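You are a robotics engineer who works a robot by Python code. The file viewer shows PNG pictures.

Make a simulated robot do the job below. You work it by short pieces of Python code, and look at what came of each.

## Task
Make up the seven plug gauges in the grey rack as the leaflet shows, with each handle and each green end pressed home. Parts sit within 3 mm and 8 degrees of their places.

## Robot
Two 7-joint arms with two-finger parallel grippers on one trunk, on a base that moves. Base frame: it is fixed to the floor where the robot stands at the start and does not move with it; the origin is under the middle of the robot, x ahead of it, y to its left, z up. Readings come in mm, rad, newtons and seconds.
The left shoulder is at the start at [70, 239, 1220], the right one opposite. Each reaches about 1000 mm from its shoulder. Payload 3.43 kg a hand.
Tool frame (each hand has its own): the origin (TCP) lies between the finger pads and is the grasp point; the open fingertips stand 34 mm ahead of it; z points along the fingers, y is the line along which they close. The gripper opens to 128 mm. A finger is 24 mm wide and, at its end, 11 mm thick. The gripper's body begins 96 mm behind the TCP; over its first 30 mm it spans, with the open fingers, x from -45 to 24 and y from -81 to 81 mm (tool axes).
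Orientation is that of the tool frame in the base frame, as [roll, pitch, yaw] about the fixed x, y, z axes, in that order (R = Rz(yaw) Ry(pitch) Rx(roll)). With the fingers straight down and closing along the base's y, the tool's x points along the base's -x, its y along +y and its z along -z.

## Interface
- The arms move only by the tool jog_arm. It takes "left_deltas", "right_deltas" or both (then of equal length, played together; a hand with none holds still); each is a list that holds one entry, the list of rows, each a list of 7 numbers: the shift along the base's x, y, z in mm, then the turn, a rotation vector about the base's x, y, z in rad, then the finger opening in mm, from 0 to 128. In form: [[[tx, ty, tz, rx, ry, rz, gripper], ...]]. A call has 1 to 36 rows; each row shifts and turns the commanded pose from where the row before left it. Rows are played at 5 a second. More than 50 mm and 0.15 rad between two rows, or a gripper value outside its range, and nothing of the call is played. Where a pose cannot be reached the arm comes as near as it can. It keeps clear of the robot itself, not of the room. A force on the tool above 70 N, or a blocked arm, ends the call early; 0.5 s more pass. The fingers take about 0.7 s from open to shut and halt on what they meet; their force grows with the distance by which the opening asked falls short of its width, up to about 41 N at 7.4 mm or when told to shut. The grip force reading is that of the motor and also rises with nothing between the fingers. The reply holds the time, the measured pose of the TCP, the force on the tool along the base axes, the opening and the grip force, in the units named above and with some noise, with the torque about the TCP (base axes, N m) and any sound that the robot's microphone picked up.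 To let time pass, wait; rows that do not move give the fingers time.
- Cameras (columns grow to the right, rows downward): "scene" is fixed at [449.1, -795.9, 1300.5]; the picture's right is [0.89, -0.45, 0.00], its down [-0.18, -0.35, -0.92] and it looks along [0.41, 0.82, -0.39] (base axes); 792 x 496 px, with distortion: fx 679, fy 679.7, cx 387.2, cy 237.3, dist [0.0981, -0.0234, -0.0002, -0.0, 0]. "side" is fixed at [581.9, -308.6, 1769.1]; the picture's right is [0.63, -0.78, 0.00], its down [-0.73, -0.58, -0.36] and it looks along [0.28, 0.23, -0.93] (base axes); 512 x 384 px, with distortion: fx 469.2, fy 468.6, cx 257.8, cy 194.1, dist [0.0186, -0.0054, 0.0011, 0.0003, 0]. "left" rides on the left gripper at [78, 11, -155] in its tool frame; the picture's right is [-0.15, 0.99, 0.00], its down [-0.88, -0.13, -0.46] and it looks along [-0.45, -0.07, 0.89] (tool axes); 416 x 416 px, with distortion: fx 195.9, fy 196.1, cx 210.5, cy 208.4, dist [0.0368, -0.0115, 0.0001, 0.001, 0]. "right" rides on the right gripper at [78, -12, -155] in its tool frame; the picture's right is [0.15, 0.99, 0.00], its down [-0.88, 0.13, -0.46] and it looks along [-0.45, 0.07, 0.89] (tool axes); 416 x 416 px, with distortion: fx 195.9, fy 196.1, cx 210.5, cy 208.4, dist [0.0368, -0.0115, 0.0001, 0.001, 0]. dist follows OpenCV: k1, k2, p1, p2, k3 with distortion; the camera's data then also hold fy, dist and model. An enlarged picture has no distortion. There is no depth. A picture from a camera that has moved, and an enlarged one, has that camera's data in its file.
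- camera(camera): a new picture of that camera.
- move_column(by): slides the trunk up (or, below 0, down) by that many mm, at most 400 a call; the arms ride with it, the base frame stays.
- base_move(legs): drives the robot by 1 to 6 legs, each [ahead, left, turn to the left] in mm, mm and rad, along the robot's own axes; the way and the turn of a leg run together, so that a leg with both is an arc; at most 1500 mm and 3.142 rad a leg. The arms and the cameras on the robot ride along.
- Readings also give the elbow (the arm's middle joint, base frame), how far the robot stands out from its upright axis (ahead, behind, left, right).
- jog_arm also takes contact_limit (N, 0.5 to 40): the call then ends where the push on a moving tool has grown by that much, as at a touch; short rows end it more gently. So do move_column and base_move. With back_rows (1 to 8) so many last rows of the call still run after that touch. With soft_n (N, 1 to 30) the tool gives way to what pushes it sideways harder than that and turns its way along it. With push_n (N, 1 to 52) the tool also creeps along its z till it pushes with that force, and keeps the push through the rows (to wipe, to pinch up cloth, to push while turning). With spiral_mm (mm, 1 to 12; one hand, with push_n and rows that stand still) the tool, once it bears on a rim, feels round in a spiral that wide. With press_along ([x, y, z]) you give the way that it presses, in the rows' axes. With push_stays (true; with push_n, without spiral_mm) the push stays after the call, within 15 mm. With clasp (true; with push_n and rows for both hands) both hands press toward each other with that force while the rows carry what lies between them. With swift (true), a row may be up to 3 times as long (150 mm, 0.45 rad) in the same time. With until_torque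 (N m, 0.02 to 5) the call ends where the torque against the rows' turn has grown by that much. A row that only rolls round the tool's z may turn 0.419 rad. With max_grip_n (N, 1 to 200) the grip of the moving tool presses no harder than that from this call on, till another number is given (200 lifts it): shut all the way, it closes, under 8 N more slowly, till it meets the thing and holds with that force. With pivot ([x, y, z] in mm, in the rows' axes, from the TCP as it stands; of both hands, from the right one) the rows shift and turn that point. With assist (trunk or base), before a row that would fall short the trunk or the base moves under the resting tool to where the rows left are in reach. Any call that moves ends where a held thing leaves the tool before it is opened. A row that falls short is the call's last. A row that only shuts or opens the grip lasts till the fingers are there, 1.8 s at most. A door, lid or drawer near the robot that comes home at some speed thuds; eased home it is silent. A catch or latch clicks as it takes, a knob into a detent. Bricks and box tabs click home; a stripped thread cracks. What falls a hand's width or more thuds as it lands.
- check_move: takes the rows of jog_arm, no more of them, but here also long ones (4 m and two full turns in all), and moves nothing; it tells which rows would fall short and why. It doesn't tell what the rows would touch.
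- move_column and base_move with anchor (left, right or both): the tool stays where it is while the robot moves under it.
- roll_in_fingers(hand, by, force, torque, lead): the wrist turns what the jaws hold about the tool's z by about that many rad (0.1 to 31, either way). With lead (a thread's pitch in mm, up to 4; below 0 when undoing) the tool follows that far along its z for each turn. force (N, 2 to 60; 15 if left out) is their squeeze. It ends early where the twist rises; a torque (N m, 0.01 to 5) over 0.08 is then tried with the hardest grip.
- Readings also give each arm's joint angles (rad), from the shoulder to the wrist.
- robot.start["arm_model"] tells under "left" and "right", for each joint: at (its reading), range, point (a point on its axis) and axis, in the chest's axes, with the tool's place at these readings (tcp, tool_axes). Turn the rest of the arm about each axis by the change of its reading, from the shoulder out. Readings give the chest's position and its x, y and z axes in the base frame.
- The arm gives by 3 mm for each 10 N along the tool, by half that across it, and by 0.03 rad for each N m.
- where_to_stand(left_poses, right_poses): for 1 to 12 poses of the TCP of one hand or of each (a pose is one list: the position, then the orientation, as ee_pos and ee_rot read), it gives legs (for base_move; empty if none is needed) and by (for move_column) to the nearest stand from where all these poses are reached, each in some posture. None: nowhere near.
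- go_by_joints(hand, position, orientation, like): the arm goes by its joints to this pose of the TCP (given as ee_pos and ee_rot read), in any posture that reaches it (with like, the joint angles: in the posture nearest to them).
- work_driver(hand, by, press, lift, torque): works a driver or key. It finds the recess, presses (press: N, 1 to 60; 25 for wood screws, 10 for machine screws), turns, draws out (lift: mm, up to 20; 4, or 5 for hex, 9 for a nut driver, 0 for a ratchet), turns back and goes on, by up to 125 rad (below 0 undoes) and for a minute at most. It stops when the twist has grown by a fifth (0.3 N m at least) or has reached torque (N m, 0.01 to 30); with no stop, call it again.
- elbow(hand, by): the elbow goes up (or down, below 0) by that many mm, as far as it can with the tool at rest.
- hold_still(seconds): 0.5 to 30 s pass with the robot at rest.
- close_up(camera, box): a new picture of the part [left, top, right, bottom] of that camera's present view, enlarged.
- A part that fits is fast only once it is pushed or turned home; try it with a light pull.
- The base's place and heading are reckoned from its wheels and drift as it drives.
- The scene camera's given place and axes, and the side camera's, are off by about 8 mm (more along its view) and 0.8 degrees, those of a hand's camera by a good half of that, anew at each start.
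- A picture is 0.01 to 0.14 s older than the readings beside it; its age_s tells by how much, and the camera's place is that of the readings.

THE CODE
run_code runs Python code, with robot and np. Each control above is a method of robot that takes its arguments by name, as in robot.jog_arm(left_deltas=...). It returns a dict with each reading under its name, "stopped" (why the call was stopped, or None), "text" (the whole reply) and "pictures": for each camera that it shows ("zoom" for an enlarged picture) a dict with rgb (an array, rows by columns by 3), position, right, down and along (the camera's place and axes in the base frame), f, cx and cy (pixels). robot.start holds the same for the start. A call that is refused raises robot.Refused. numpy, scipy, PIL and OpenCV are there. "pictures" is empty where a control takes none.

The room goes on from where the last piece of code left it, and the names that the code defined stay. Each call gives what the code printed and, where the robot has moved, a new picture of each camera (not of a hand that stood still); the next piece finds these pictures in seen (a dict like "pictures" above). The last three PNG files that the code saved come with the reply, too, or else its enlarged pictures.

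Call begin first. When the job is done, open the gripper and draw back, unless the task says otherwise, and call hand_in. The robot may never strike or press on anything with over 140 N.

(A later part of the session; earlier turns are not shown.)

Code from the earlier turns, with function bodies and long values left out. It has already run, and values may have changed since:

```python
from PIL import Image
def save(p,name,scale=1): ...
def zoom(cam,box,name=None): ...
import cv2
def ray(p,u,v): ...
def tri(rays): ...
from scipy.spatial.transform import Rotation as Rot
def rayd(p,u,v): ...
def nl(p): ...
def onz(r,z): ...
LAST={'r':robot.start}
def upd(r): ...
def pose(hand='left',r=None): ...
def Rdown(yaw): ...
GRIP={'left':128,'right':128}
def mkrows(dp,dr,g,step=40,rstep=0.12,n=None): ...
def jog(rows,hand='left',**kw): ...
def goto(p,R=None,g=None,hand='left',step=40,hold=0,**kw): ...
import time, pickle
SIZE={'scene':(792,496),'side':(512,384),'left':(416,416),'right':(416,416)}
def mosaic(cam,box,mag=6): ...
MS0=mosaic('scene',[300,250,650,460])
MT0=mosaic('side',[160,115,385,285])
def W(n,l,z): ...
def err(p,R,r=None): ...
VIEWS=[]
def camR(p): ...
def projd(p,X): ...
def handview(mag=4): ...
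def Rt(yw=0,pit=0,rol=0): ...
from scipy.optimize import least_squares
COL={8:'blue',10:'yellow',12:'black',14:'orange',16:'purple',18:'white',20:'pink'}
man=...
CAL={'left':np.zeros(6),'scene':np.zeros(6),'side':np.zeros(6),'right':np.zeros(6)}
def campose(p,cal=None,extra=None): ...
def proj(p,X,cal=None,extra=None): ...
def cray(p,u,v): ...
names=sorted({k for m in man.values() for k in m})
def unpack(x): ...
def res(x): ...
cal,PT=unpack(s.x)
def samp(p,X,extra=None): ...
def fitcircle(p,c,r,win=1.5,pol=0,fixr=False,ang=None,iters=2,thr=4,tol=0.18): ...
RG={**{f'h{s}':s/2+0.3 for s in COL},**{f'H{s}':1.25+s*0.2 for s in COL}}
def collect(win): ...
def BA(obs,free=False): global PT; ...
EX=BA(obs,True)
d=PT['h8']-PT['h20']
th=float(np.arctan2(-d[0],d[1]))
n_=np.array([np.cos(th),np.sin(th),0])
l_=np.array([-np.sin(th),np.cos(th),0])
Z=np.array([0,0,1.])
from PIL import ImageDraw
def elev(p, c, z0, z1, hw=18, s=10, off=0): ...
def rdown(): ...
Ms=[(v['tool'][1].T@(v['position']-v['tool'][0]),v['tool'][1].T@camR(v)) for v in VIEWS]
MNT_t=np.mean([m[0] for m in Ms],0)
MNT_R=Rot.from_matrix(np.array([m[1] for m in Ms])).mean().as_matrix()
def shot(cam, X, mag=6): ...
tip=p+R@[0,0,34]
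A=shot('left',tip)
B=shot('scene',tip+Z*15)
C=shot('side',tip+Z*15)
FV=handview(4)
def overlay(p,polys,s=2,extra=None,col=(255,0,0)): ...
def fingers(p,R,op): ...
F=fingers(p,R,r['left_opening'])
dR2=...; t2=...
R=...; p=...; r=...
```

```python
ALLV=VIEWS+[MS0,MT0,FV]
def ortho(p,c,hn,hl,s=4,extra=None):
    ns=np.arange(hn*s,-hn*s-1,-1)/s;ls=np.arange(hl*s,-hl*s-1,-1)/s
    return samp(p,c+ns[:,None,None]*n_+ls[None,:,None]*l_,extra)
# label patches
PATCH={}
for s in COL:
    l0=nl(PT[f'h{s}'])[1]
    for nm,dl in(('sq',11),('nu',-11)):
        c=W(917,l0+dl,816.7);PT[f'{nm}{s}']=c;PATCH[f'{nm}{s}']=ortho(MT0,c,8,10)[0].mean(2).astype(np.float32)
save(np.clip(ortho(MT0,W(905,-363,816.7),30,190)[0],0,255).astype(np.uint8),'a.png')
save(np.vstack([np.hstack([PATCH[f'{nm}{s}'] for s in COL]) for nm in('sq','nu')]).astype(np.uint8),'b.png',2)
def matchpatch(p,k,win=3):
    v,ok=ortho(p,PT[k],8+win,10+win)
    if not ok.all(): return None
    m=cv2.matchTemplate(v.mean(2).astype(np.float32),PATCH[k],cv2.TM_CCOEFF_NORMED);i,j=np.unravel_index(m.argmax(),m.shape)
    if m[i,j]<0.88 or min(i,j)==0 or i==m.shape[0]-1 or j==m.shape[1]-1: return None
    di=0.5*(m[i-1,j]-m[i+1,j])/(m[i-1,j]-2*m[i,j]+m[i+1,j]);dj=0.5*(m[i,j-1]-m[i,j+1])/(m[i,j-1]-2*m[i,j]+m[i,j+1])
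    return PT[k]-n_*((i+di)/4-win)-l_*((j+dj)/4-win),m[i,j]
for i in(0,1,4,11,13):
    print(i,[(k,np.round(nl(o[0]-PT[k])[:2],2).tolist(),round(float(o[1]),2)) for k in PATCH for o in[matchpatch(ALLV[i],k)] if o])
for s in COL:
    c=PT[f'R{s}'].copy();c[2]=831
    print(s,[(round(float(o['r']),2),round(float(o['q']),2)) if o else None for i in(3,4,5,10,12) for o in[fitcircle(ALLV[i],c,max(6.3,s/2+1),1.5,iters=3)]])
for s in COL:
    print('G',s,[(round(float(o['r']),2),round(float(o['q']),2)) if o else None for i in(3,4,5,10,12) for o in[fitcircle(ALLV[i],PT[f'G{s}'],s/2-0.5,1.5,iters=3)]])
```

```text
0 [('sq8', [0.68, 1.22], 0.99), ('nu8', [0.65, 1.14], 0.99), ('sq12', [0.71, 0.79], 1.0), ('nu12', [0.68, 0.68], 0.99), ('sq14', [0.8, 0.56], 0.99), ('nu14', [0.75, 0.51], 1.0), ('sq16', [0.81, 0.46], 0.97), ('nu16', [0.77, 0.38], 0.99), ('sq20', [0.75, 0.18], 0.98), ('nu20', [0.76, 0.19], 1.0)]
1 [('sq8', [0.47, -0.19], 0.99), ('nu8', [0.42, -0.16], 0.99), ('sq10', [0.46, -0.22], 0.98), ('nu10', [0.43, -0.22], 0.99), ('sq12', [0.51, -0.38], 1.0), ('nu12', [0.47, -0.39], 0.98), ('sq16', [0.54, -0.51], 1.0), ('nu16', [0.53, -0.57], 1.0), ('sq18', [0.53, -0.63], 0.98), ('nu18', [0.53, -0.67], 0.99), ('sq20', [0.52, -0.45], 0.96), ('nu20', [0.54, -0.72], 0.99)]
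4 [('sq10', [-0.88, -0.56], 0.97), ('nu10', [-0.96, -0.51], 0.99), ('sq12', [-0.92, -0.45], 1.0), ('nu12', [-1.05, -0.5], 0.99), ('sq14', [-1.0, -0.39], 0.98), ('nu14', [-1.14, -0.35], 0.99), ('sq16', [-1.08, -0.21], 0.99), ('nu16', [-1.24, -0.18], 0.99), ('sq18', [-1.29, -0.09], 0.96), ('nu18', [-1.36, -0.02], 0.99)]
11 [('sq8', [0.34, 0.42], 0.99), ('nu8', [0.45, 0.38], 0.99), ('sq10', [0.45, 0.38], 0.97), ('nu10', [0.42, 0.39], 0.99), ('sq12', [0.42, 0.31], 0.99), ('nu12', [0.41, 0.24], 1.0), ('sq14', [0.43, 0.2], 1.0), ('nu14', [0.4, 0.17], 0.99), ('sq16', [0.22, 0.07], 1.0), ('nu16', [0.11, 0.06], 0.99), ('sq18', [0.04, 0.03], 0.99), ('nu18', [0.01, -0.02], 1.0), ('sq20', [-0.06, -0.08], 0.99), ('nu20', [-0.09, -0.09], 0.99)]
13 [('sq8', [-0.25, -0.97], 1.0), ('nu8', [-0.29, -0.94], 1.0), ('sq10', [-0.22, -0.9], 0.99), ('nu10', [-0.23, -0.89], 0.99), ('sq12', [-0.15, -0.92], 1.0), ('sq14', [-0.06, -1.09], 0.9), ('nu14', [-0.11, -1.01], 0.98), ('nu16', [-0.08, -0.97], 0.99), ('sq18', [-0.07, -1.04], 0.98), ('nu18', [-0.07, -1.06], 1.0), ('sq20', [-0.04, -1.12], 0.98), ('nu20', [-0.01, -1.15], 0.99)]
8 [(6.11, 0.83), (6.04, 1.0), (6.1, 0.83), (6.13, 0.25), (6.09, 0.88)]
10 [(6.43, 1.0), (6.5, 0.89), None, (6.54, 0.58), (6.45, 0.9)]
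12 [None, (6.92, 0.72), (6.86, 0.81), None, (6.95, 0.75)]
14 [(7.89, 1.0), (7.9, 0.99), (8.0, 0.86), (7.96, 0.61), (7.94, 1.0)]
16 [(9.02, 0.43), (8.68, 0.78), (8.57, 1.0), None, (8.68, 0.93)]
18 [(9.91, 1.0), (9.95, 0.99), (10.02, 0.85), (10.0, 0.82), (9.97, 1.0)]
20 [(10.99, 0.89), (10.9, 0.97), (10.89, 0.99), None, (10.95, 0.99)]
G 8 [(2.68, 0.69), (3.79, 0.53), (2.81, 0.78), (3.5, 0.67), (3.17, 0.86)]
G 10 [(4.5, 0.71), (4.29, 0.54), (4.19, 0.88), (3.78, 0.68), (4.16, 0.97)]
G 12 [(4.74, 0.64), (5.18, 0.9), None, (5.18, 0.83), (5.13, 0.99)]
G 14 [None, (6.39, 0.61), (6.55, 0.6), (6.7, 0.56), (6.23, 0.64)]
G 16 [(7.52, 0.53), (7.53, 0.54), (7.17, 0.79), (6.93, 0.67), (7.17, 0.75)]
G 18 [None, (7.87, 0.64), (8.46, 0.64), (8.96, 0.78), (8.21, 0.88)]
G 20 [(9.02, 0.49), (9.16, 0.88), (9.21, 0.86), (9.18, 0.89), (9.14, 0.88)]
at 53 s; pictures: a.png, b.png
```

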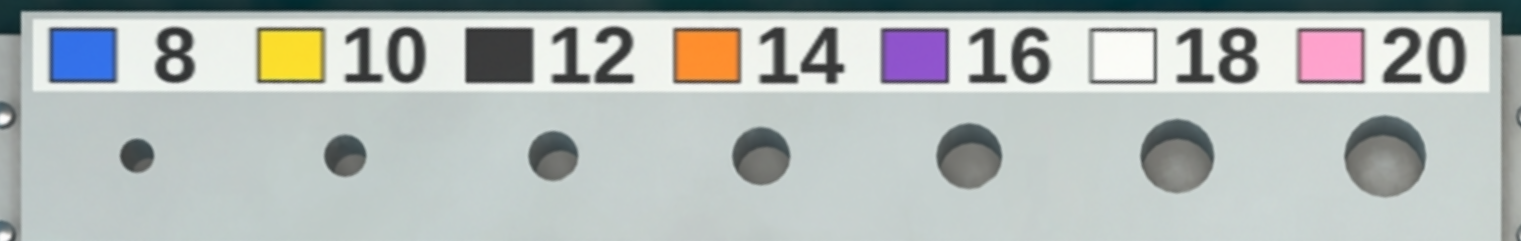

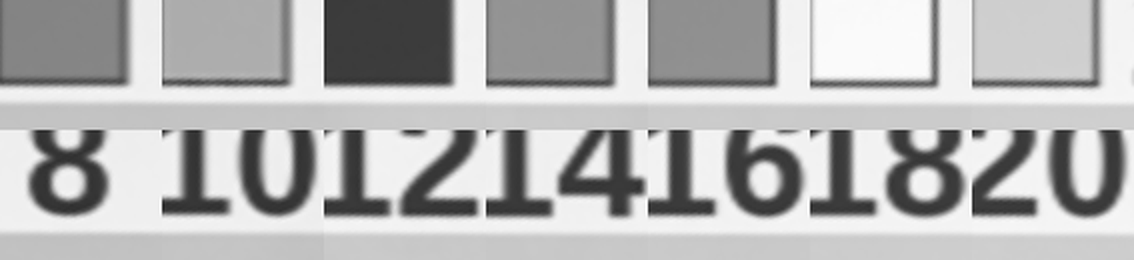

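```python
for s in COL:
    l0=nl(PT[f'h{s}'])[1]
    for nm,dl in(('sq',13.5),('nu',-11)):
        c=W(921.3,l0+dl,816.7);PT[f'{nm}{s}']=c;PATCH[f'{nm}{s}']=ortho(MT0,c,8,10)[0].mean(2).astype(np.float32)
RC={8:6.1,10:6.5,12:6.95,14:7.95,16:8.9,18:9.95,20:10.95}
POL={k:1 for k in RG}
for s in COL:
    c=PT[f'R{s}'].copy();c[2]=831;PT[f'C{s}']=c;RG[f'C{s}']=RC[s];POL[f'C{s}']=0
ACTIVE=set(RG)|set(PATCH)
def features(p,win=2.0,keys=None):
    m={}
    for k in (keys or ACTIVE):
        uv=proj(p,PT[k])[0]
        if not(0<uv[0]<p['rgb'].shape[1] and 0<uv[1]<p['rgb'].shape[0]): continue
        if k in PATCH:
            o=matchpatch(p,k)
            if o: m[k]=tuple(proj(p,o[0])[0])
        else:
            o=fitcircle(p,PT[k],RG[k],win,pol=POL[k],iters=3,tol=0.22)
            if o and o['q']>0.75 and abs(o['r']-RG[k])<0.25: m[k]=tuple(proj(p,o['c'])[0])
    return m
obs={i:features(p) for i,p in enumerate(ALLV)}
names=sorted(PT);hv=[i for i,p in enumerate(ALLV) if p['cam']=='left']
PT0=dict(PT)
def res(x):
    cal,P=unpack(x[:18+3*len(names)]);ex=dict(zip(hv,x[18+3*len(names):].reshape(-1,6)));out=[]
    for O,sg in((obs,0.2),(man,1.0)):
        for i,m in O.items():
            if m: out.append((proj(ALLV[i],np.array([P[k] for k in m]),cal,ex.get(i))-np.array(list(m.values()))).ravel()/sg)
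    out+=[x[:3]/4,x[3:6]/10,x[6:9]/10,x[9:12]/14,x[12:15]/10,x[15:18]/14,(np.array(list(ex.values()))/np.array([.5,.5,.5,1,1,1])).ravel(),np.array([P[k]-PT0[k] for k in names]).ravel()/20]
    return np.concatenate(out)
x0=np.concatenate([CAL['left'],CAL['scene'],CAL['side'],np.array([PT[k] for k in names]).ravel(),np.zeros(6*len(hv))])
s_=least_squares(res,x0,loss='soft_l1',f_scale=2)
cal,PT=unpack(s_.x[:18+3*len(names)]);CAL.update(cal);EX=dict(zip(hv,s_.x[18+3*len(names):].reshape(-1,6)));print(CAL)
for i,m in obs.items():
    e=proj(ALLV[i],np.array([PT[k] for k in m]),extra=EX.get(i))-np.array(list(m.values()));print(i,len(m),e.std(0),EX.get(i))
d=PT['h8']-PT['h20'];th=float(np.arctan2(-d[0],d[1]));n_=np.array([np.cos(th),np.sin(th),0]); l_=np.array([-np.sin(th),np.cos(th),0]);print(th)
for k in names: print(k,nl(PT[k]),end='; ')
T=[];Q=[]
for i in hv:
    p,R=ALLV[i]['tool'];o,Rc=campose(ALLV[i],extra=EX[i]);T.append(R.T@(o-p));Q.append(R.T@Rc)
TM_t=np.mean(T,0);TM_R=Rot.from_matrix(np.array(Q)).mean().as_matrix();print('\nmount',TM_t,np.std(T,0))
# finger corners in picture A, on the tool plane z=34
for uv in[(210,312),(584,255)]:
    d=TM_R@np.array([((uv[0]+.5)/2-.5-A['cx'])/A['f'],((uv[1]+.5)/2-.5-A['cy'])/A['f'],1]);print(TM_t+d*(34-TM_t[2])/d[2])
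o,Rc=campose(FV,extra=EX[13]);Rtl=Rc@TM_R.T;ptl=o-Rtl@TM_t;print(nl(ptl),nl(FV['tool'][0]))
F=fingers(ptl,Rtl,29.7);save(overlay(B,F,2)[300:800,450:1150],'b.png');save(overlay(C,F,3)[400:850,450:1100],'c.png')
```

```text
{'left': array([-5.08,  2.55,  1.56, -3.54, -3.76,  1.11]), 'scene': array([-5.87, -0.79,  1.21,  5.95, -7.32, 10.02]), 'side': array([ 7.06,  3.  , -9.09,  1.49, -1.69, 11.4 ]), 'right': array([0., 0., 0., 0., 0., 0.])}
0 27 [0.06 0.05] [-0.33 -0.63  0.63  0.18 -1.23  0.04]
1 27 [0.11 0.09] [ 0.11 -0.33  0.43  0.98 -0.15  0.29]
2 18 [0.08 0.09] [ 0.7   0.89  0.41 -1.11  1.43 -0.41]
3 24 [0.1  0.08] [-0.12 -0.12 -1.21  1.61 -0.81 -0.25]
4 27 [0.08 0.06] [ 0.39  0.79 -0.41 -0.25 -0.31 -0.96]
5 25 [0.07 0.09] [-0.06 -0.05 -0.04 -0.09  0.02  0.49]
6 28 [0.11 0.08] [-0.65 -0.71  0.31  0.16 -0.5  -0.56]
7 26 [0.09 0.08] [ 0.32 -0.59 -0.2  -0.39 -1.24  0.02]
8 29 [0.05 0.06] [-1.11  0.68  0.11 -0.16  0.14 -0.06]
9 26 [0.07 0.11] [ 0.38  0.44 -0.51  1.04  0.99 -0.22]
10 27 [0.04 0.08] [-0.52  0.04  0.1  -1.42  0.5   0.89]
11 27 [0.11 0.13] None
12 35 [0.09 0.11] None
13 26 [0.08 0.06] [ 0.53 -0.15  0.07 -0.44  1.24  0.74]
0.2962216725842306
C10 [ 730.9  -519.8   831.19]; C12 [ 730.86 -207.44  831.33]; C14 [ 730.84 -415.76  831.18]; C16 [ 730.8  -259.57  831.05]; C18 [ 730.88 -467.78  831.15]; C20 [ 731.38 -310.98  831.26]; C8 [ 730.87 -363.72  830.89]; G10 [ 778.88 -415.45  852.56]; G12 [ 778.83 -519.57  852.57]; G14 [ 778.93 -259.63  852.59]; G16 [ 778.83 -363.59  852.71]; G18 [ 778.75 -207.76  852.87]; G20 [ 778.81 -467.71  852.71]; G8 [ 778.83 -311.87  852.84]; H10 [ 826.8  -259.67  856.9 ]; H12 [ 826.88 -415.71  858.88]; H14 [ 826.82 -207.65  860.95]; H16 [ 826.92 -519.72  862.88]; H18 [ 826.86 -311.67  864.89]; H20 [ 826.87 -363.7   866.89]; H8 [ 826.9  -467.69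  854.86]; R10 [ 730.81 -519.59  843.99]; R12 [ 730.58 -207.93  844.23]; R14 [ 730.85 -415.53  843.75]; R16 [ 730.72 -259.73  844.01]; R18 [ 730.79 -467.3   843.97]; R20 [ 731.06 -311.28  844.15]; R8 [ 730.67 -363.74  844.03]; h10 [ 895.93 -259.63  816.39]; h12 [ 895.94 -311.66  816.37]; h14 [ 895.94 -363.69  816.35]; h16 [ 895.95 -415.71  816.36]; h18 [ 895.97 -467.76  816.32]; h20 [ 895.96 -519.76  816.34]; h8 [ 895.96 -207.55  816.31]; nu10 [ 920.96 -270.62  816.6 ]; nu12 [ 921.02 -322.66  816.59]; nu14 [ 921.07 -374.69  816.62]; nu16 [ 921.1  -426.67  816.57]; nu18 [ 921.12 -478.74  816.57]; nu20 [ 921.14 -530.78  816.57]; nu8 [ 920.96 -218.66  816.56]; sq10 [ 920.94 -246.14  816.6 ]; sq12 [ 920.96 -298.15  816.62]; sq14 [ 921.04 -350.18  816.63]; sq16 [ 921.09 -402.19  816.56]; sq18 [ 921.12 -454.21  816.56]; sq20 [ 921.15 -506.27  816.53]; sq8 [ 920.95 -194.13  816.53]; 
mount [  76.09    5.12 -154.92] [0.51 0.8  0.53]
[ 11.84 -16.    34.  ]
[12.11 15.69 34.  ]
[ 890.64 -362.2   915.68] [ 890.41 -361.67  915.6 ]
at 53 s; pictures: b.png, c.png
```

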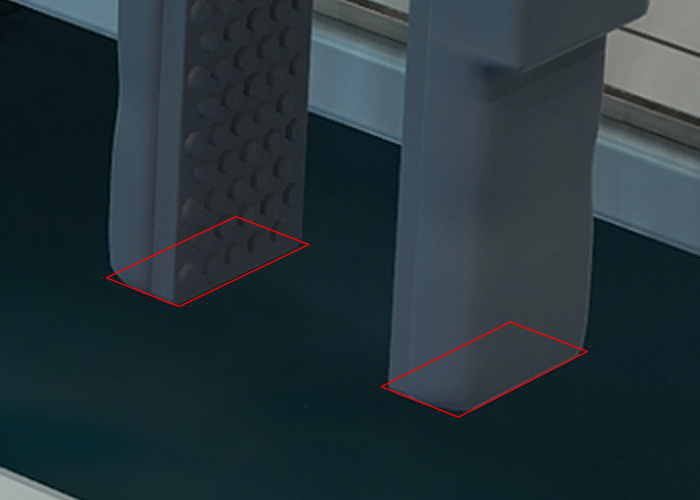

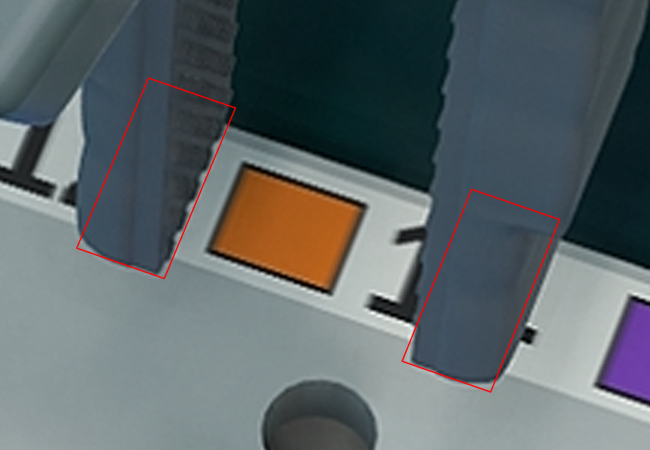

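```python
TM_t=TM_t+[0,0.15,0]
BOX=[108,50,316,258]
def localize(box=None,verbose=False,keys=None):
    p=zoom('left',box or BOX);p['cam']='left'
    # prior: mean of the camera's reported pose and the TCP reading
    pr,Rr=pose();o1,R1=campose(p);o2,R2=pr+Rr@TM_t,Rr@TM_R
    e0=np.concatenate([R1.T@(o2-o1),Rot.from_matrix(R1.T@R2).as_rotvec()*1000])/2
    m=features(p,2.2,keys)
    e=e0
    if m:
        X=np.array([PT[k] for k in m]);U=np.array(list(m.values()));sg=0.1*p['f']/230
        f=lambda e:np.concatenate([((proj(p,X,extra=e)-U)/sg).ravel(),(e-e0)/np.array([.45,.45,.45,1,1,1])])
        e=least_squares(f,e0,loss='cauchy',f_scale=2.5,x_scale=1).x if False else least_squares(f,least_squares(f,e0,loss='soft_l1').x,loss='cauchy',f_scale=2.5).x
        rms=float(np.sqrt(np.mean((proj(p,X,extra=e)-U)**2)))*230/p['f']
    else: rms=9
    o,Rc=campose(p,extra=e);R=Rc@TM_R.T;t=o-R@TM_t
    L=dict(p=t,R=R,o=o,Rc=Rc,n=len(m),rms=rms,keys=sorted(m),pic=fixpic(p,o,Rc))
    if verbose or len(m)<3 or rms>0.2: print('loc',len(m),round(rms,2),sorted(m) if len(m)<8 else '',nl(t),'read',nl(pr))
    LAST['L']=L;return L
CAL['true']=np.zeros(6)
def fixpic(p,o,Rc):
    q={k:v for k,v in p.items() if k not in('_R',)};q.update(cam='true',position=o,right=Rc[:,0],down=Rc[:,1],along=Rc[:,2]);return q
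def tilt(R): return nl(Rot.from_matrix(R@rdown().T).as_rotvec())*1000
t0=time.time();L=localize(verbose=True);print(time.time()-t0);q0=L['p']+L['R']@[0,0,34]
cum=np.zeros(3)
for d in [(0,0,0),(.5,0,0),(.5,0,0),(.5,0,0),(-.5,0,0),(-.5,0,0),(-.5,0,0),(0,.5,0),(0,.5,0),(0,.5,0),(0,-.5,0),(0,-.5,0),(0,-.5,0),(0,0,-5),(0,0,-5),(0,0,5),(0,0,5)]:
    cum+=d;jog([[*W(*d),0,0,0,30],[0,0,0,0,0,0,30]]);L=localize();pr,Rr=pose()
    print(cum,'seen',nl(L['p']+L['R']@[0,0,34]-q0)-cum,tilt(L['R']),'read',nl(pr+Rr@[0,0,34]-q0)-cum,tilt(Rr),L['n'],round(L['rms'],2))
save(L['pic'],'a.png')
```

```text
loc 14 0.03  [ 890.78 -362.23  915.76] read [ 890.41 -361.67  915.7 ]
1.3542828559875488
[0. 0. 0.] seen [ 0.01  0.01 -0.01] [-1.53  0.6  -1.98] read [-0.38  0.63 -0.06] [ 0.59  1.   -0.63] 14 0.03
[0.5 0.  0. ] seen [-0.5   0.    0.01] [-1.5   0.61 -1.97] read [-0.88  0.63 -0.06] [ 0.59  1.   -0.63] 14 0.03
[1. 0. 0.] seen [-0.16 -0.58 -0.04] [-0.56  0.79 -1.8 ] read [ 0.68 -0.83  0.44] [ 0.59  1.   -0.63] 13 0.03
[1.5 0.  0. ] seen [ 0.16 -0.99 -0.78] [-1.26  0.76 -2.38] read [-0.7   0.06 -1.06] [ 0.59  1.   -2.63] 13 0.03
[1. 0. 0.] seen [-0.53 -1.05 -0.75] [-1.13  0.63 -1.98] read [-0.42 -1.02  0.04] [ 0.59  1.   -0.63] 13 0.03
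[0.5 0.  0. ] seen [-0.98 -0.89 -0.61] [-1.48  0.86 -2.19] read [-0.68 -1.1  -0.26] [ 0.59  1.   -0.63] 14 0.03
[0. 0. 0.] seen [-0.49 -0.82 -0.62] [-1.33  1.17 -1.98] read [-0.15 -1.   -0.36] [ 0.59  1.   -0.63] 14 0.04
[0.  0.5 0. ] seen [-0.37 -1.21 -1.47] [-0.97  0.84 -1.83] read [-0.76 -1.42 -0.76] [ 0.59  1.   -0.63] 14 0.04
[0. 1. 0.] seen [-0.17 -0.22 -1.5 ] [-0.95  0.3  -1.85] read [-0.02 -0.89 -1.66] [ 0.59  1.   -0.63] 13 0.04
[0.  1.5 0. ] seen [-0.32 -0.55 -1.53] [-1.01  0.33 -2.04] read [-0.12 -1.36 -1.66] [ 0.59  1.   -0.63] 13 0.05
[0. 1. 0.] seen [-0.13 -1.36 -2.39] [-0.91  0.39 -1.85] read [-0.96 -1.23 -1.66] [ 0.59  1.   -0.63] 13 0.03
[0.  0.5 0. ] seen [-1.49 -0.74 -2.42] [-0.85  0.41 -2.16] read [-2.02 -1.46 -2.36] [ 0.59  1.   -2.63] 11 0.03
[0. 0. 0.] seen [-0.41 -0.54 -2.33] [-0.97  1.24 -1.86] read [ 0.72 -0.54 -3.56] [ 0.59  1.   -0.63] 13 0.04
[ 0.  0. -5.] seen [-0.23 -0.49 -2.26] [-0.62  1.16 -1.87] read [-0.89 -0.9  -2.16] [ 0.59  2.   -0.63] 13 0.04
[  0.   0. -10.] seen [-0.95 -1.24 -1.7 ] [-0.82  1.57 -1.66] read [-0.98  0.18 -2.16] [ 0.59  2.   -0.63] 11 0.02
[ 0.  0. -5.] seen [-0.24 -0.06 -1.89] [-1.14  0.25 -1.84] read [-0.67  0.72 -1.56] [ 0.59  1.   -0.63] 13 0.05
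[0. 0. 0.] seen [-0.07 -1.3  -1.5 ] [-1.97  0.59 -1.95] read [ 0.5  -1.69 -1.56] [-1.59  1.   -0.63] 14 0.03
at 64 s; pictures: scene, side, a.png
```

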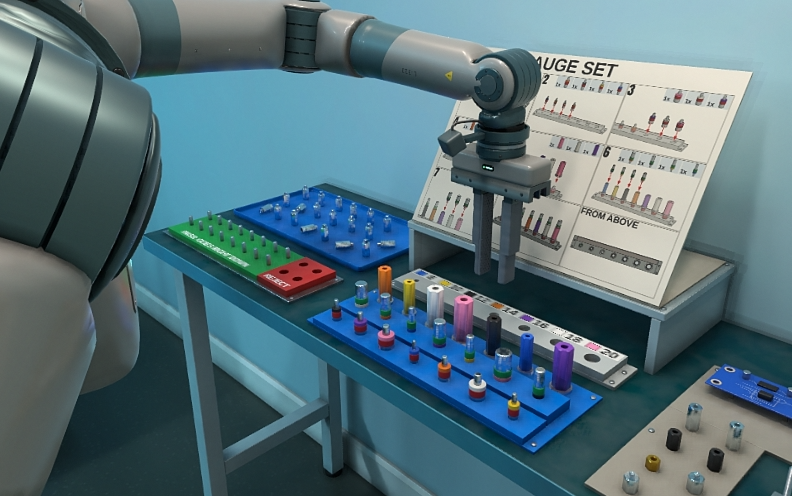

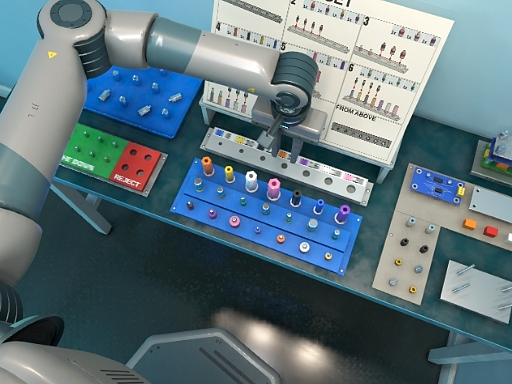

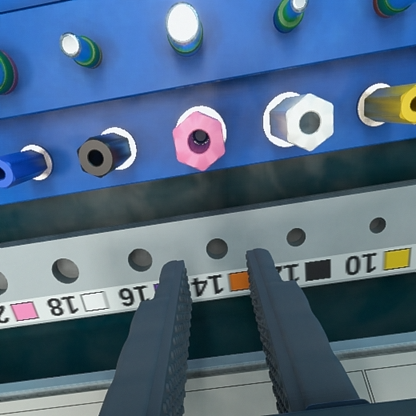

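```python
TIP=np.array([0,0,34.])
def still(n=1,g=None): return [[0,0,0,0,0,0,float(GRIP['left'] if g is None else g)]]*n
def move(d,step=40,dr=None,g=None,hold=1,**kw):
    g=GRIP['left'] if g is None else g
    r=jog(mkrows(np.array(d,float),np.zeros(3) if dr is None else dr,g,step)+still(hold,g),**kw)
    if r['stopped']: print('STOPPED',r['stopped'])
    return r
def servo(pt,target,tol=(0.3,0.3,0.6),maxit=10,Rw=None,rtol=7,quiet=False,step=15):
    Rw=rdown() if Rw is None else Rw
    for it in range(maxit+1):
        L=localize();e=nl(target-(L['p']+L['R']@pt));dr=Rot.from_matrix(Rw@L['R'].T).as_rotvec()
        rot=np.linalg.norm(dr)*1000>rtol and it<4
        if (np.all(np.abs(e)<=tol) and not rot) or it==maxit: break
        if np.linalg.norm(e)>25: raise RuntimeError('far off %s'%e)
        d=W(*(e*(1.0 if np.linalg.norm(e)>1.5 else 0.8)))
        if rot: dr=dr*0.7;d=d-np.cross(dr,L['R']@pt)
        r=move(d,step=step,dr=dr if rot else None)
        if r['stopped']: raise RuntimeError('stopped')
    if not quiet: print('servo',it,'left over',e,'tilt',tilt(L['R']),'n',L['n'],round(L['rms'],2))
    return L,e
def travel(target_tip,zsafe,g=None,Rw=None):
    # up to zsafe (fingertip height), across, and down to the target
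    Rw=rdown() if Rw is None else Rw
    p,R=pose();g=GRIP['left'] if g is None else g;tp=np.array(target_tip)+Z*34;zs=zsafe+34
    rows=[];q=p.copy()
    if q[2]<zs-1: rows+=mkrows(Z*(zs-q[2]),np.zeros(3),GRIP['left'],30)+still();q[2]=zs
    a=np.array([tp[0],tp[1],max(zs,tp[2])]);dr=Rot.from_matrix(Rw@R.T).as_rotvec()
    rows+=mkrows(a-q,dr if np.linalg.norm(dr)>0.007 else np.zeros(3),g,35)+still(1,g)
    if a[2]>tp[2]+0.5: rows+=mkrows(tp-a,np.zeros(3),g,20)+still(1,g)
    r=jog(rows)
    if r['stopped']: raise RuntimeError(r['stopped'])
    return r
def at(c,z): return np.array([c[0],c[1],float(z)])
s=14
travel(at(PT[f'C{s}'],852),890,g=2*RC[s]+12)
L,e=servo(TIP,at(PT[f'C{s}'],852),tol=(0.8,0.8,1))
print(L['keys'],LAST['r']['left_joint angles']);save(L['pic'],'a.png',2)
```

```text
loc 2 0.03 ['C10', 'C18'] [ 730.86 -414.1   885.83] read [ 729.85 -414.29  885.9 ]
loc 2 0.02 ['C10', 'C18'] [ 729.9  -416.14  886.1 ] read [ 729.48 -416.9   886.5 ]
loc 1 0.01 ['C10'] [ 731.26 -416.42  885.98] read [ 731.53 -417.    886.  ]
servo 2 left over [-0.34  0.62  0.02] tilt [ 1.14  2.36 -2.88] n 1 0.01
['C10'] [1.417, 0.447, -1.684, 2.079, -1.78, 1.482, -1.197]
at 67 s; pictures: scene, left, side, a.png
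```

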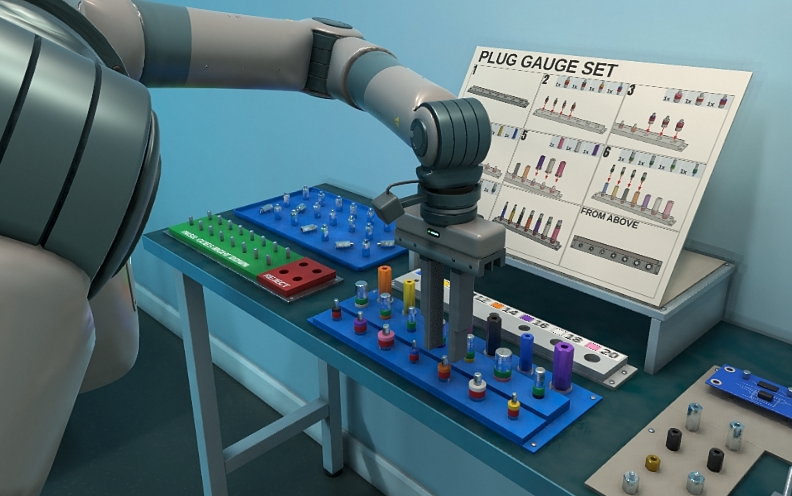

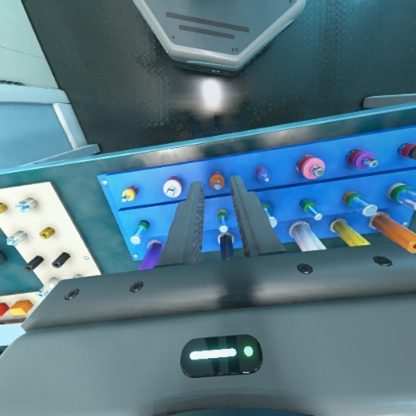

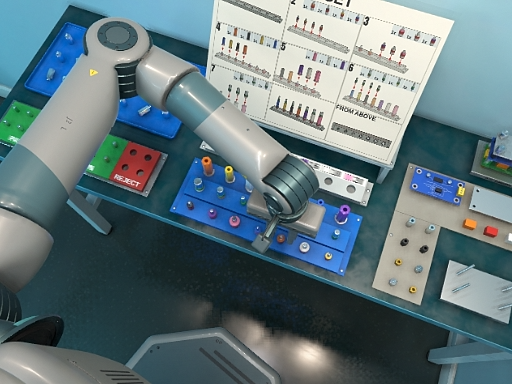

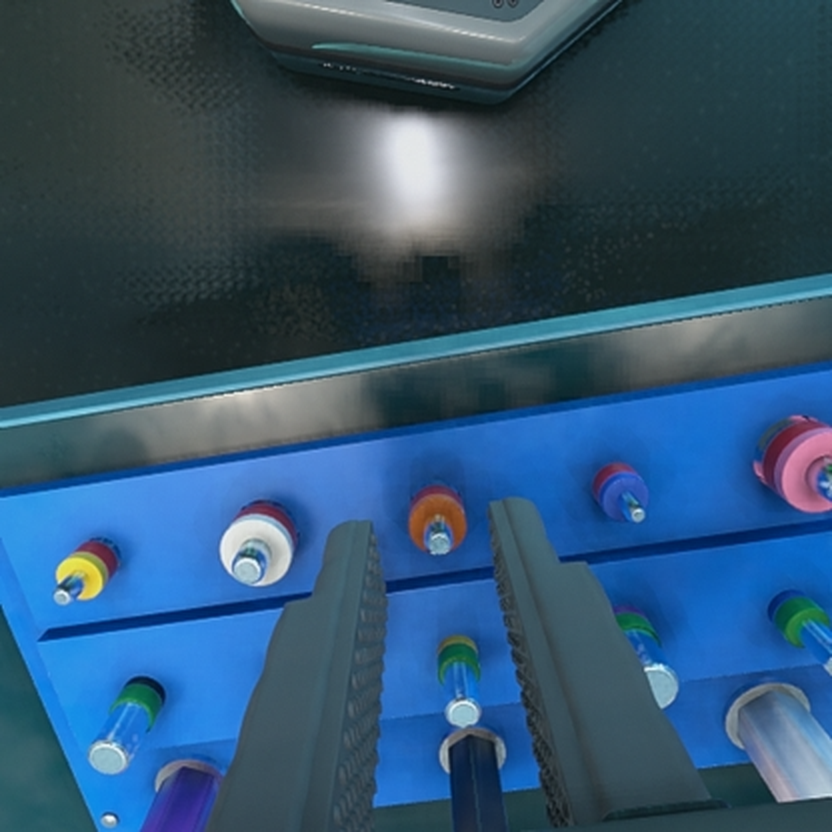

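```python
def features(p,win=2.0,keys=None):
    m={}
    for k in (keys or ACTIVE):
        uv=proj(p,PT[k])[0]
        if not(0<uv[0]<p['rgb'].shape[1] and 0<uv[1]<p['rgb'].shape[0]): continue
        if k in PATCH:
            o=matchpatch(p,k)
            if o: m[k]=tuple(proj(p,o[0])[0])
        elif k[0]=='C':
            o=fitcircle(p,PT[k],RG[k],1.6,pol=0,fixr=True,iters=4,tol=0.22)
            if o and o['q']>0.55: m[k]=tuple(proj(p,o['c'])[0])
        else:
            o=fitcircle(p,PT[k],RG[k],win,pol=POL[k],iters=3,tol=0.22)
            if o and o['q']>0.75 and abs(o['r']-RG[k])<0.25: m[k]=tuple(proj(p,o['c'])[0])
    return m
L=localize(verbose=True);print(L['keys'])
r=move(at(PT[f'C{s}'],819)-(L['p']+L['R']@TIP),step=12,contact_limit=6)
L,e=servo(TIP,at(PT[f'C{s}'],819),tol=(0.8,0.4,0.7));print(L['keys'])
def circ(c,r,R=None):
    a=np.linspace(0,2*np.pi,48,endpoint=False);R=np.eye(3) if R is None else R
    return c+r*(np.cos(a)[:,None]*R[:,0]+np.sin(a)[:,None]*R[:,1])
def shotL(X,L,mag=6):
    return fixpic(shot('left',X,mag),L['o'],L['Rc'])
c=PT[f'C{s}'];A=shotL(c,L);B=shot('scene',c)
def crop(p,X,w,h):
    u,v=proj(p,X)[0];H_,W_=p['rgb'].shape[:2];x0=int(np.clip(u-w/2,0,W_-w));y0=int(np.clip(v-h/2,0,H_-h))
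    q={k:v for k,v in p.items() if k!='_f'};q.update(rgb=p['rgb'][y0:y0+h,x0:x0+w].copy(),cx=p['cx']-x0,cy=p['cy']-y0);return q
save(np.hstack([overlay(crop(A,c,280,280),[circ(c,RC[s])],2),overlay(crop(B,c,280,280),[circ(c,RC[s])],2)]),'a.png')
```

```text
loc 3 0.59 ['C10', 'C14', 'C18'] [ 731.31 -416.56  885.92] read [ 731.53 -417.    886.  ]
['C10', 'C14', 'C18']
servo 1 left over [-0.1   0.16  0.23] tilt [-0.41  2.28 -1.29] n 4 0.06
['C10', 'C14', 'C18', 'C8']
at 70 s; pictures: scene, left, side, a.png
```

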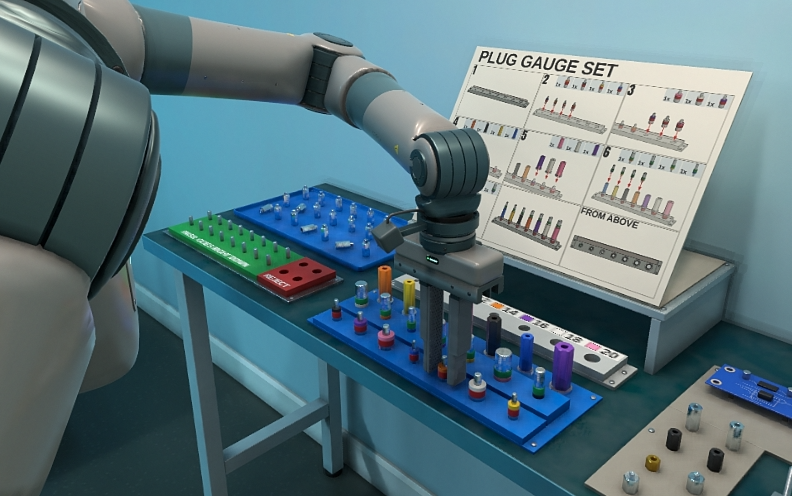

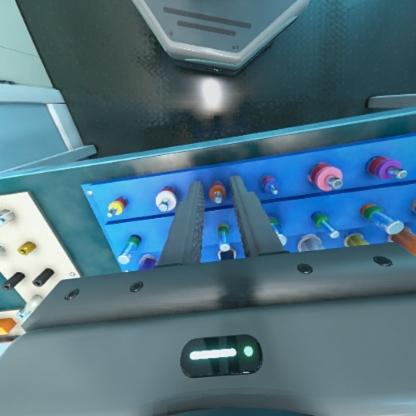

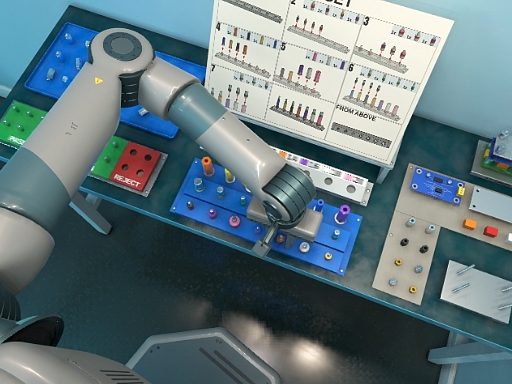

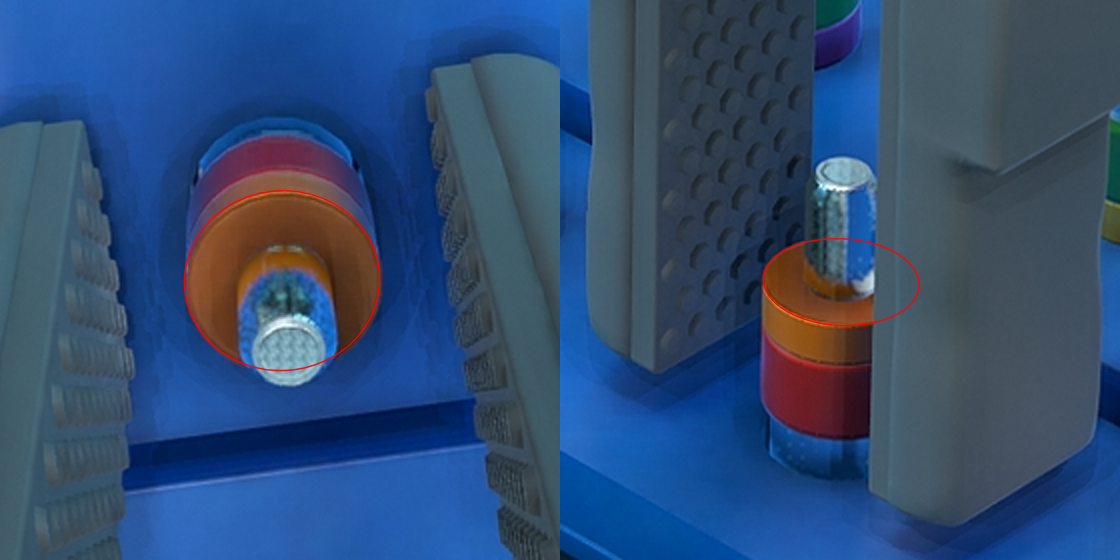

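```python
def F(r=None):
    r=r or LAST['r'];return nl(np.array(r.get('left_mean force',r['left_contact_force'])))
def rep(tag,r=None):
    r=r or LAST['r'];extra=[x for x in r['text'].split('\n') if not x.startswith(('time','left_','right_','trunk t','robot x','stands','chest','left joints','right joints'))]
    print(tag,'tip',nl(pose('left',r)[0])-[0,0,34],'F',F(r),'op',r['left_opening'],'grip',r['left_grip_force'],r['stopped'] or '',extra or '')
ACTIVE.discard(f'C{s}')
HELD=dict(c=L['R'].T@(c-L['p']),ax=L['R'].T@Z);print(HELD)
r=jog(still(4,0));rep('shut')
L=localize(verbose=True);print(L['R'].T@(c-L['p']))
r=move(Z*22,step=6,contact_limit=12);rep('lift')
L=localize(verbose=True)
c1=L['p']+L['R']@HELD['c'];A=shotL(c1,L);B=shot('scene',c1)
o=fitcircle(A,c1,RC[s],1.2,fixr=True,iters=3);print(o,L['R'].T@(o['c']-L['p']))
ax=L['R']@HELD['ax']
pl=[circ(c1,RC[s]),circ(c1-14*ax,RC[s]),circ(c1-28*ax,s/2),circ(c1+13*ax,0.2*s+0.2)]
save(np.hstack([overlay(crop(A,c1-8*ax,300,300),pl,2),overlay(crop(B,c1-12*ax,300,300),pl,2)]),'a.png')
```

```text
{'c': array([ 0.13,  0.16, 21.59]), 'ax': array([ 0., -0., -1.])}
shut tip [ 731.02 -415.59  818.8 ] F [ 0.03  0.02 -0.25] op 14.8 grip 40.9  
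loc 3 0.05 ['C10', 'C18', 'C8'] [ 731.07 -416.11  852.77] read [ 731.02 -415.59  852.8 ]
[ 0.17  0.33 21.59]
lift tip [ 729.84 -416.38  839.  ] F [ 0.67  0.84 -0.3 ] op 14.8 grip 40.9  
loc 2 0.02 ['C10', 'C18'] [ 730.46 -416.66  873.2 ] read [ 729.84 -416.38  873.  ]
{'c': array([ 820.49, -185.34,  851.61]), 'r': 7.95, 'q': np.float64(0.7083333333333334), 'rms': 0.07026046800854627} [-0.27 -0.12 21.59]
at 72 s; pictures: scene, left, side, a.png
```

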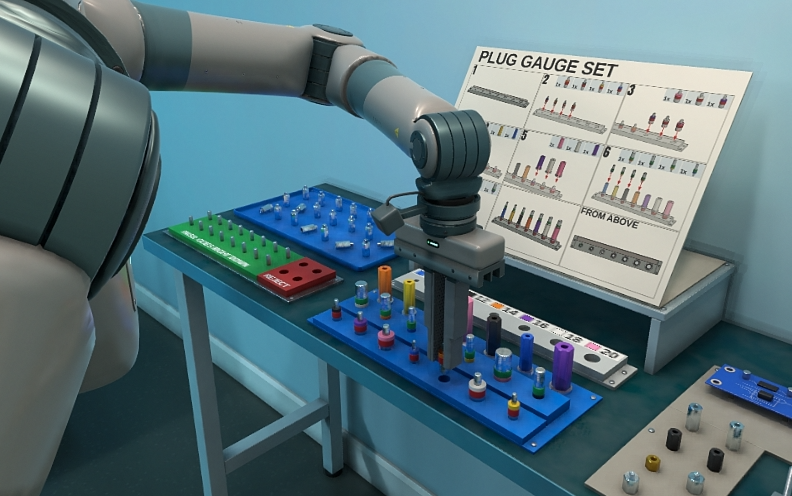

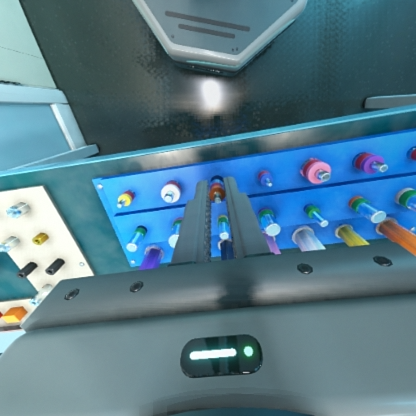

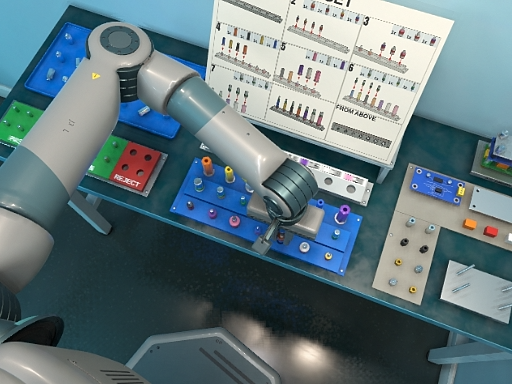

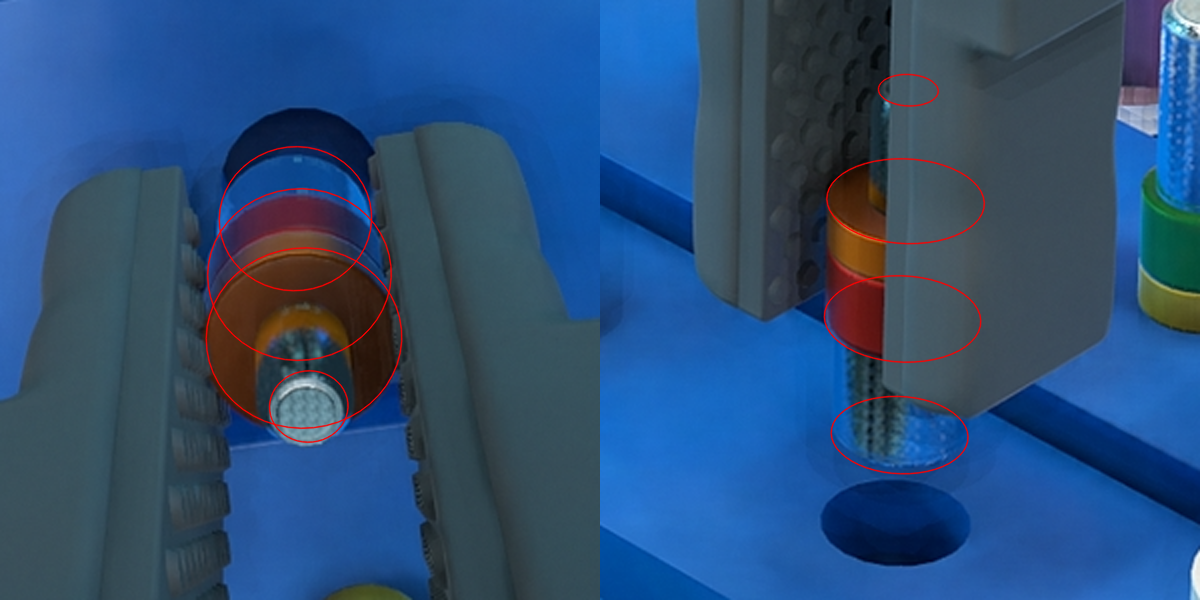

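```python
HELD['c']=L['R'].T@(o['c']-L['p'])
for z in(811.5,812,812.5):
    oo=fitcircle(B,W(730.87,-415.73,z),7.6,1.2,pol=1,iters=3);print(z,nl(oo['c']),oo['r'],oo['q'])
bot=HELD['c']-28*HELD['ax']
h=PT[f'h{s}'];dz=bot[2]-34
travel(at(h,816.35+6+dz),897)
ACTIVE.discard(f'h{s}')
L,e=servo(bot,at(h,816.35+2),tol=(0.25,0.25,0.6));print(L['keys'])
def redcheck(L,s,name='a.png'):
    c1=L['p']+L['R']@HELD['c'];ax=L['R']@HELD['ax'];A=shotL(c1-10*ax,L);B=shot('scene',c1)
    o=fitcircle(A,c1,RC[s],1.2,fixr=True,iters=3)
    if o: print('collar in hand',L['R'].T@(o['c']-L['p']),o['q'])
    pl=[circ(c1,RC[s]),circ(c1-14*ax,RC[s]),circ(c1-27*ax,s/2),circ(PT[f'h{s}'],s/2+.3)]
    im=np.hstack([overlay(crop(A,c1-10*ax,220,220),pl,3),overlay(crop(B,c1-16*ax,220,220),pl,3)])
    if name: save(im,name)
    return im
redcheck(L,s);
```

```text
811.5 [ 731.64 -415.    811.5 ] 7.716384065676009 1.0
812 [ 731.08 -415.49  812.  ] 7.708345242165219 1.0
812.5 [ 730.54 -415.97  812.5 ] 7.7004832820472195 1.0
servo 2 left over [ 0.19 -0.12 -0.31] tilt [ 0.12  3.38 -1.45] n 10 0.06
['H18', 'H20', 'h12', 'h16', 'h18', 'nu10', 'nu16', 'nu18', 'sq12', 'sq18']
collar in hand [-0.27 -0.12 21.59] 0.6805555555555556
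at 76 s; pictures: scene, left, side, a.png
```

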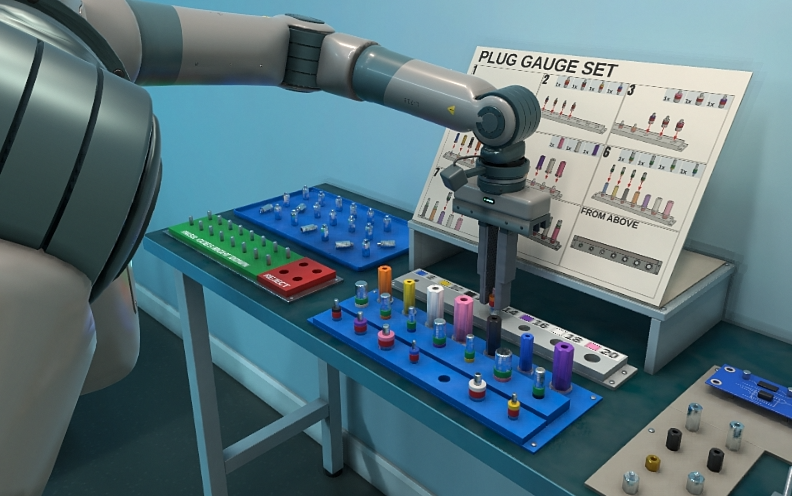

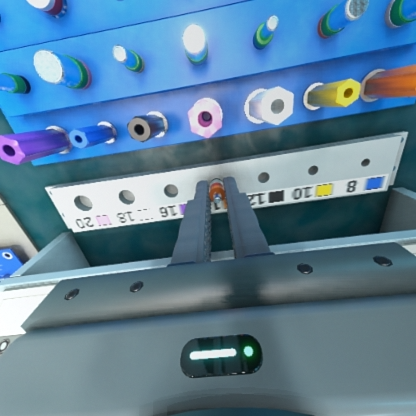

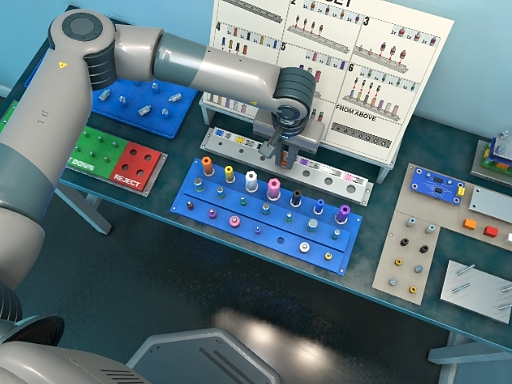

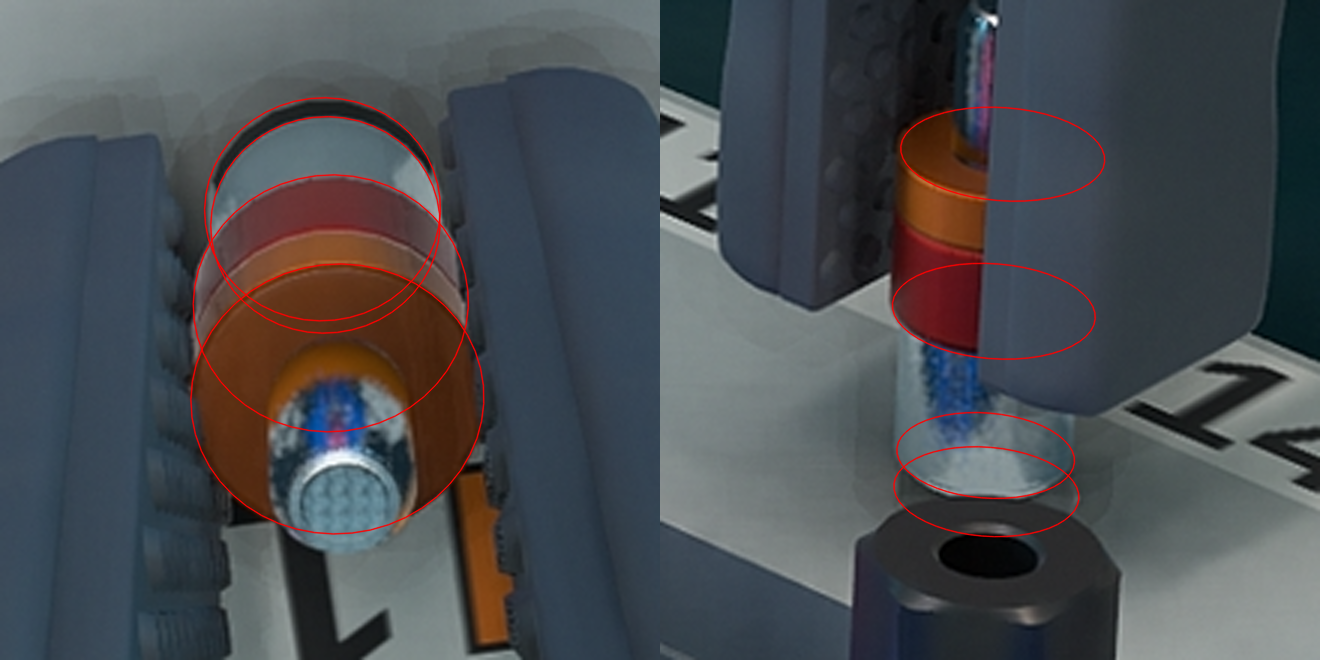

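```python
def where(L,pt,ref): return nl(L['p']+L['R']@pt-ref)
r=move(-Z*15,step=1.5,contact_limit=5,hold=2);rep('down')
L=localize();print('bottom vs hole',where(L,bot,h),tilt(L['R']))
redcheck(L,s);
```

```text
down tip [ 895.56 -365.33  820.5 ] F [ 0.12  0.47 -0.27] op 14.8 grip 40.6  
bottom vs hole [  0.1   -0.22 -11.3 ] [ 0.87  2.26 -1.67]
collar in hand [-0.21 -0.14 21.59] 0.6666666666666666
at 79 s; pictures: scene, left, side, a.png
```

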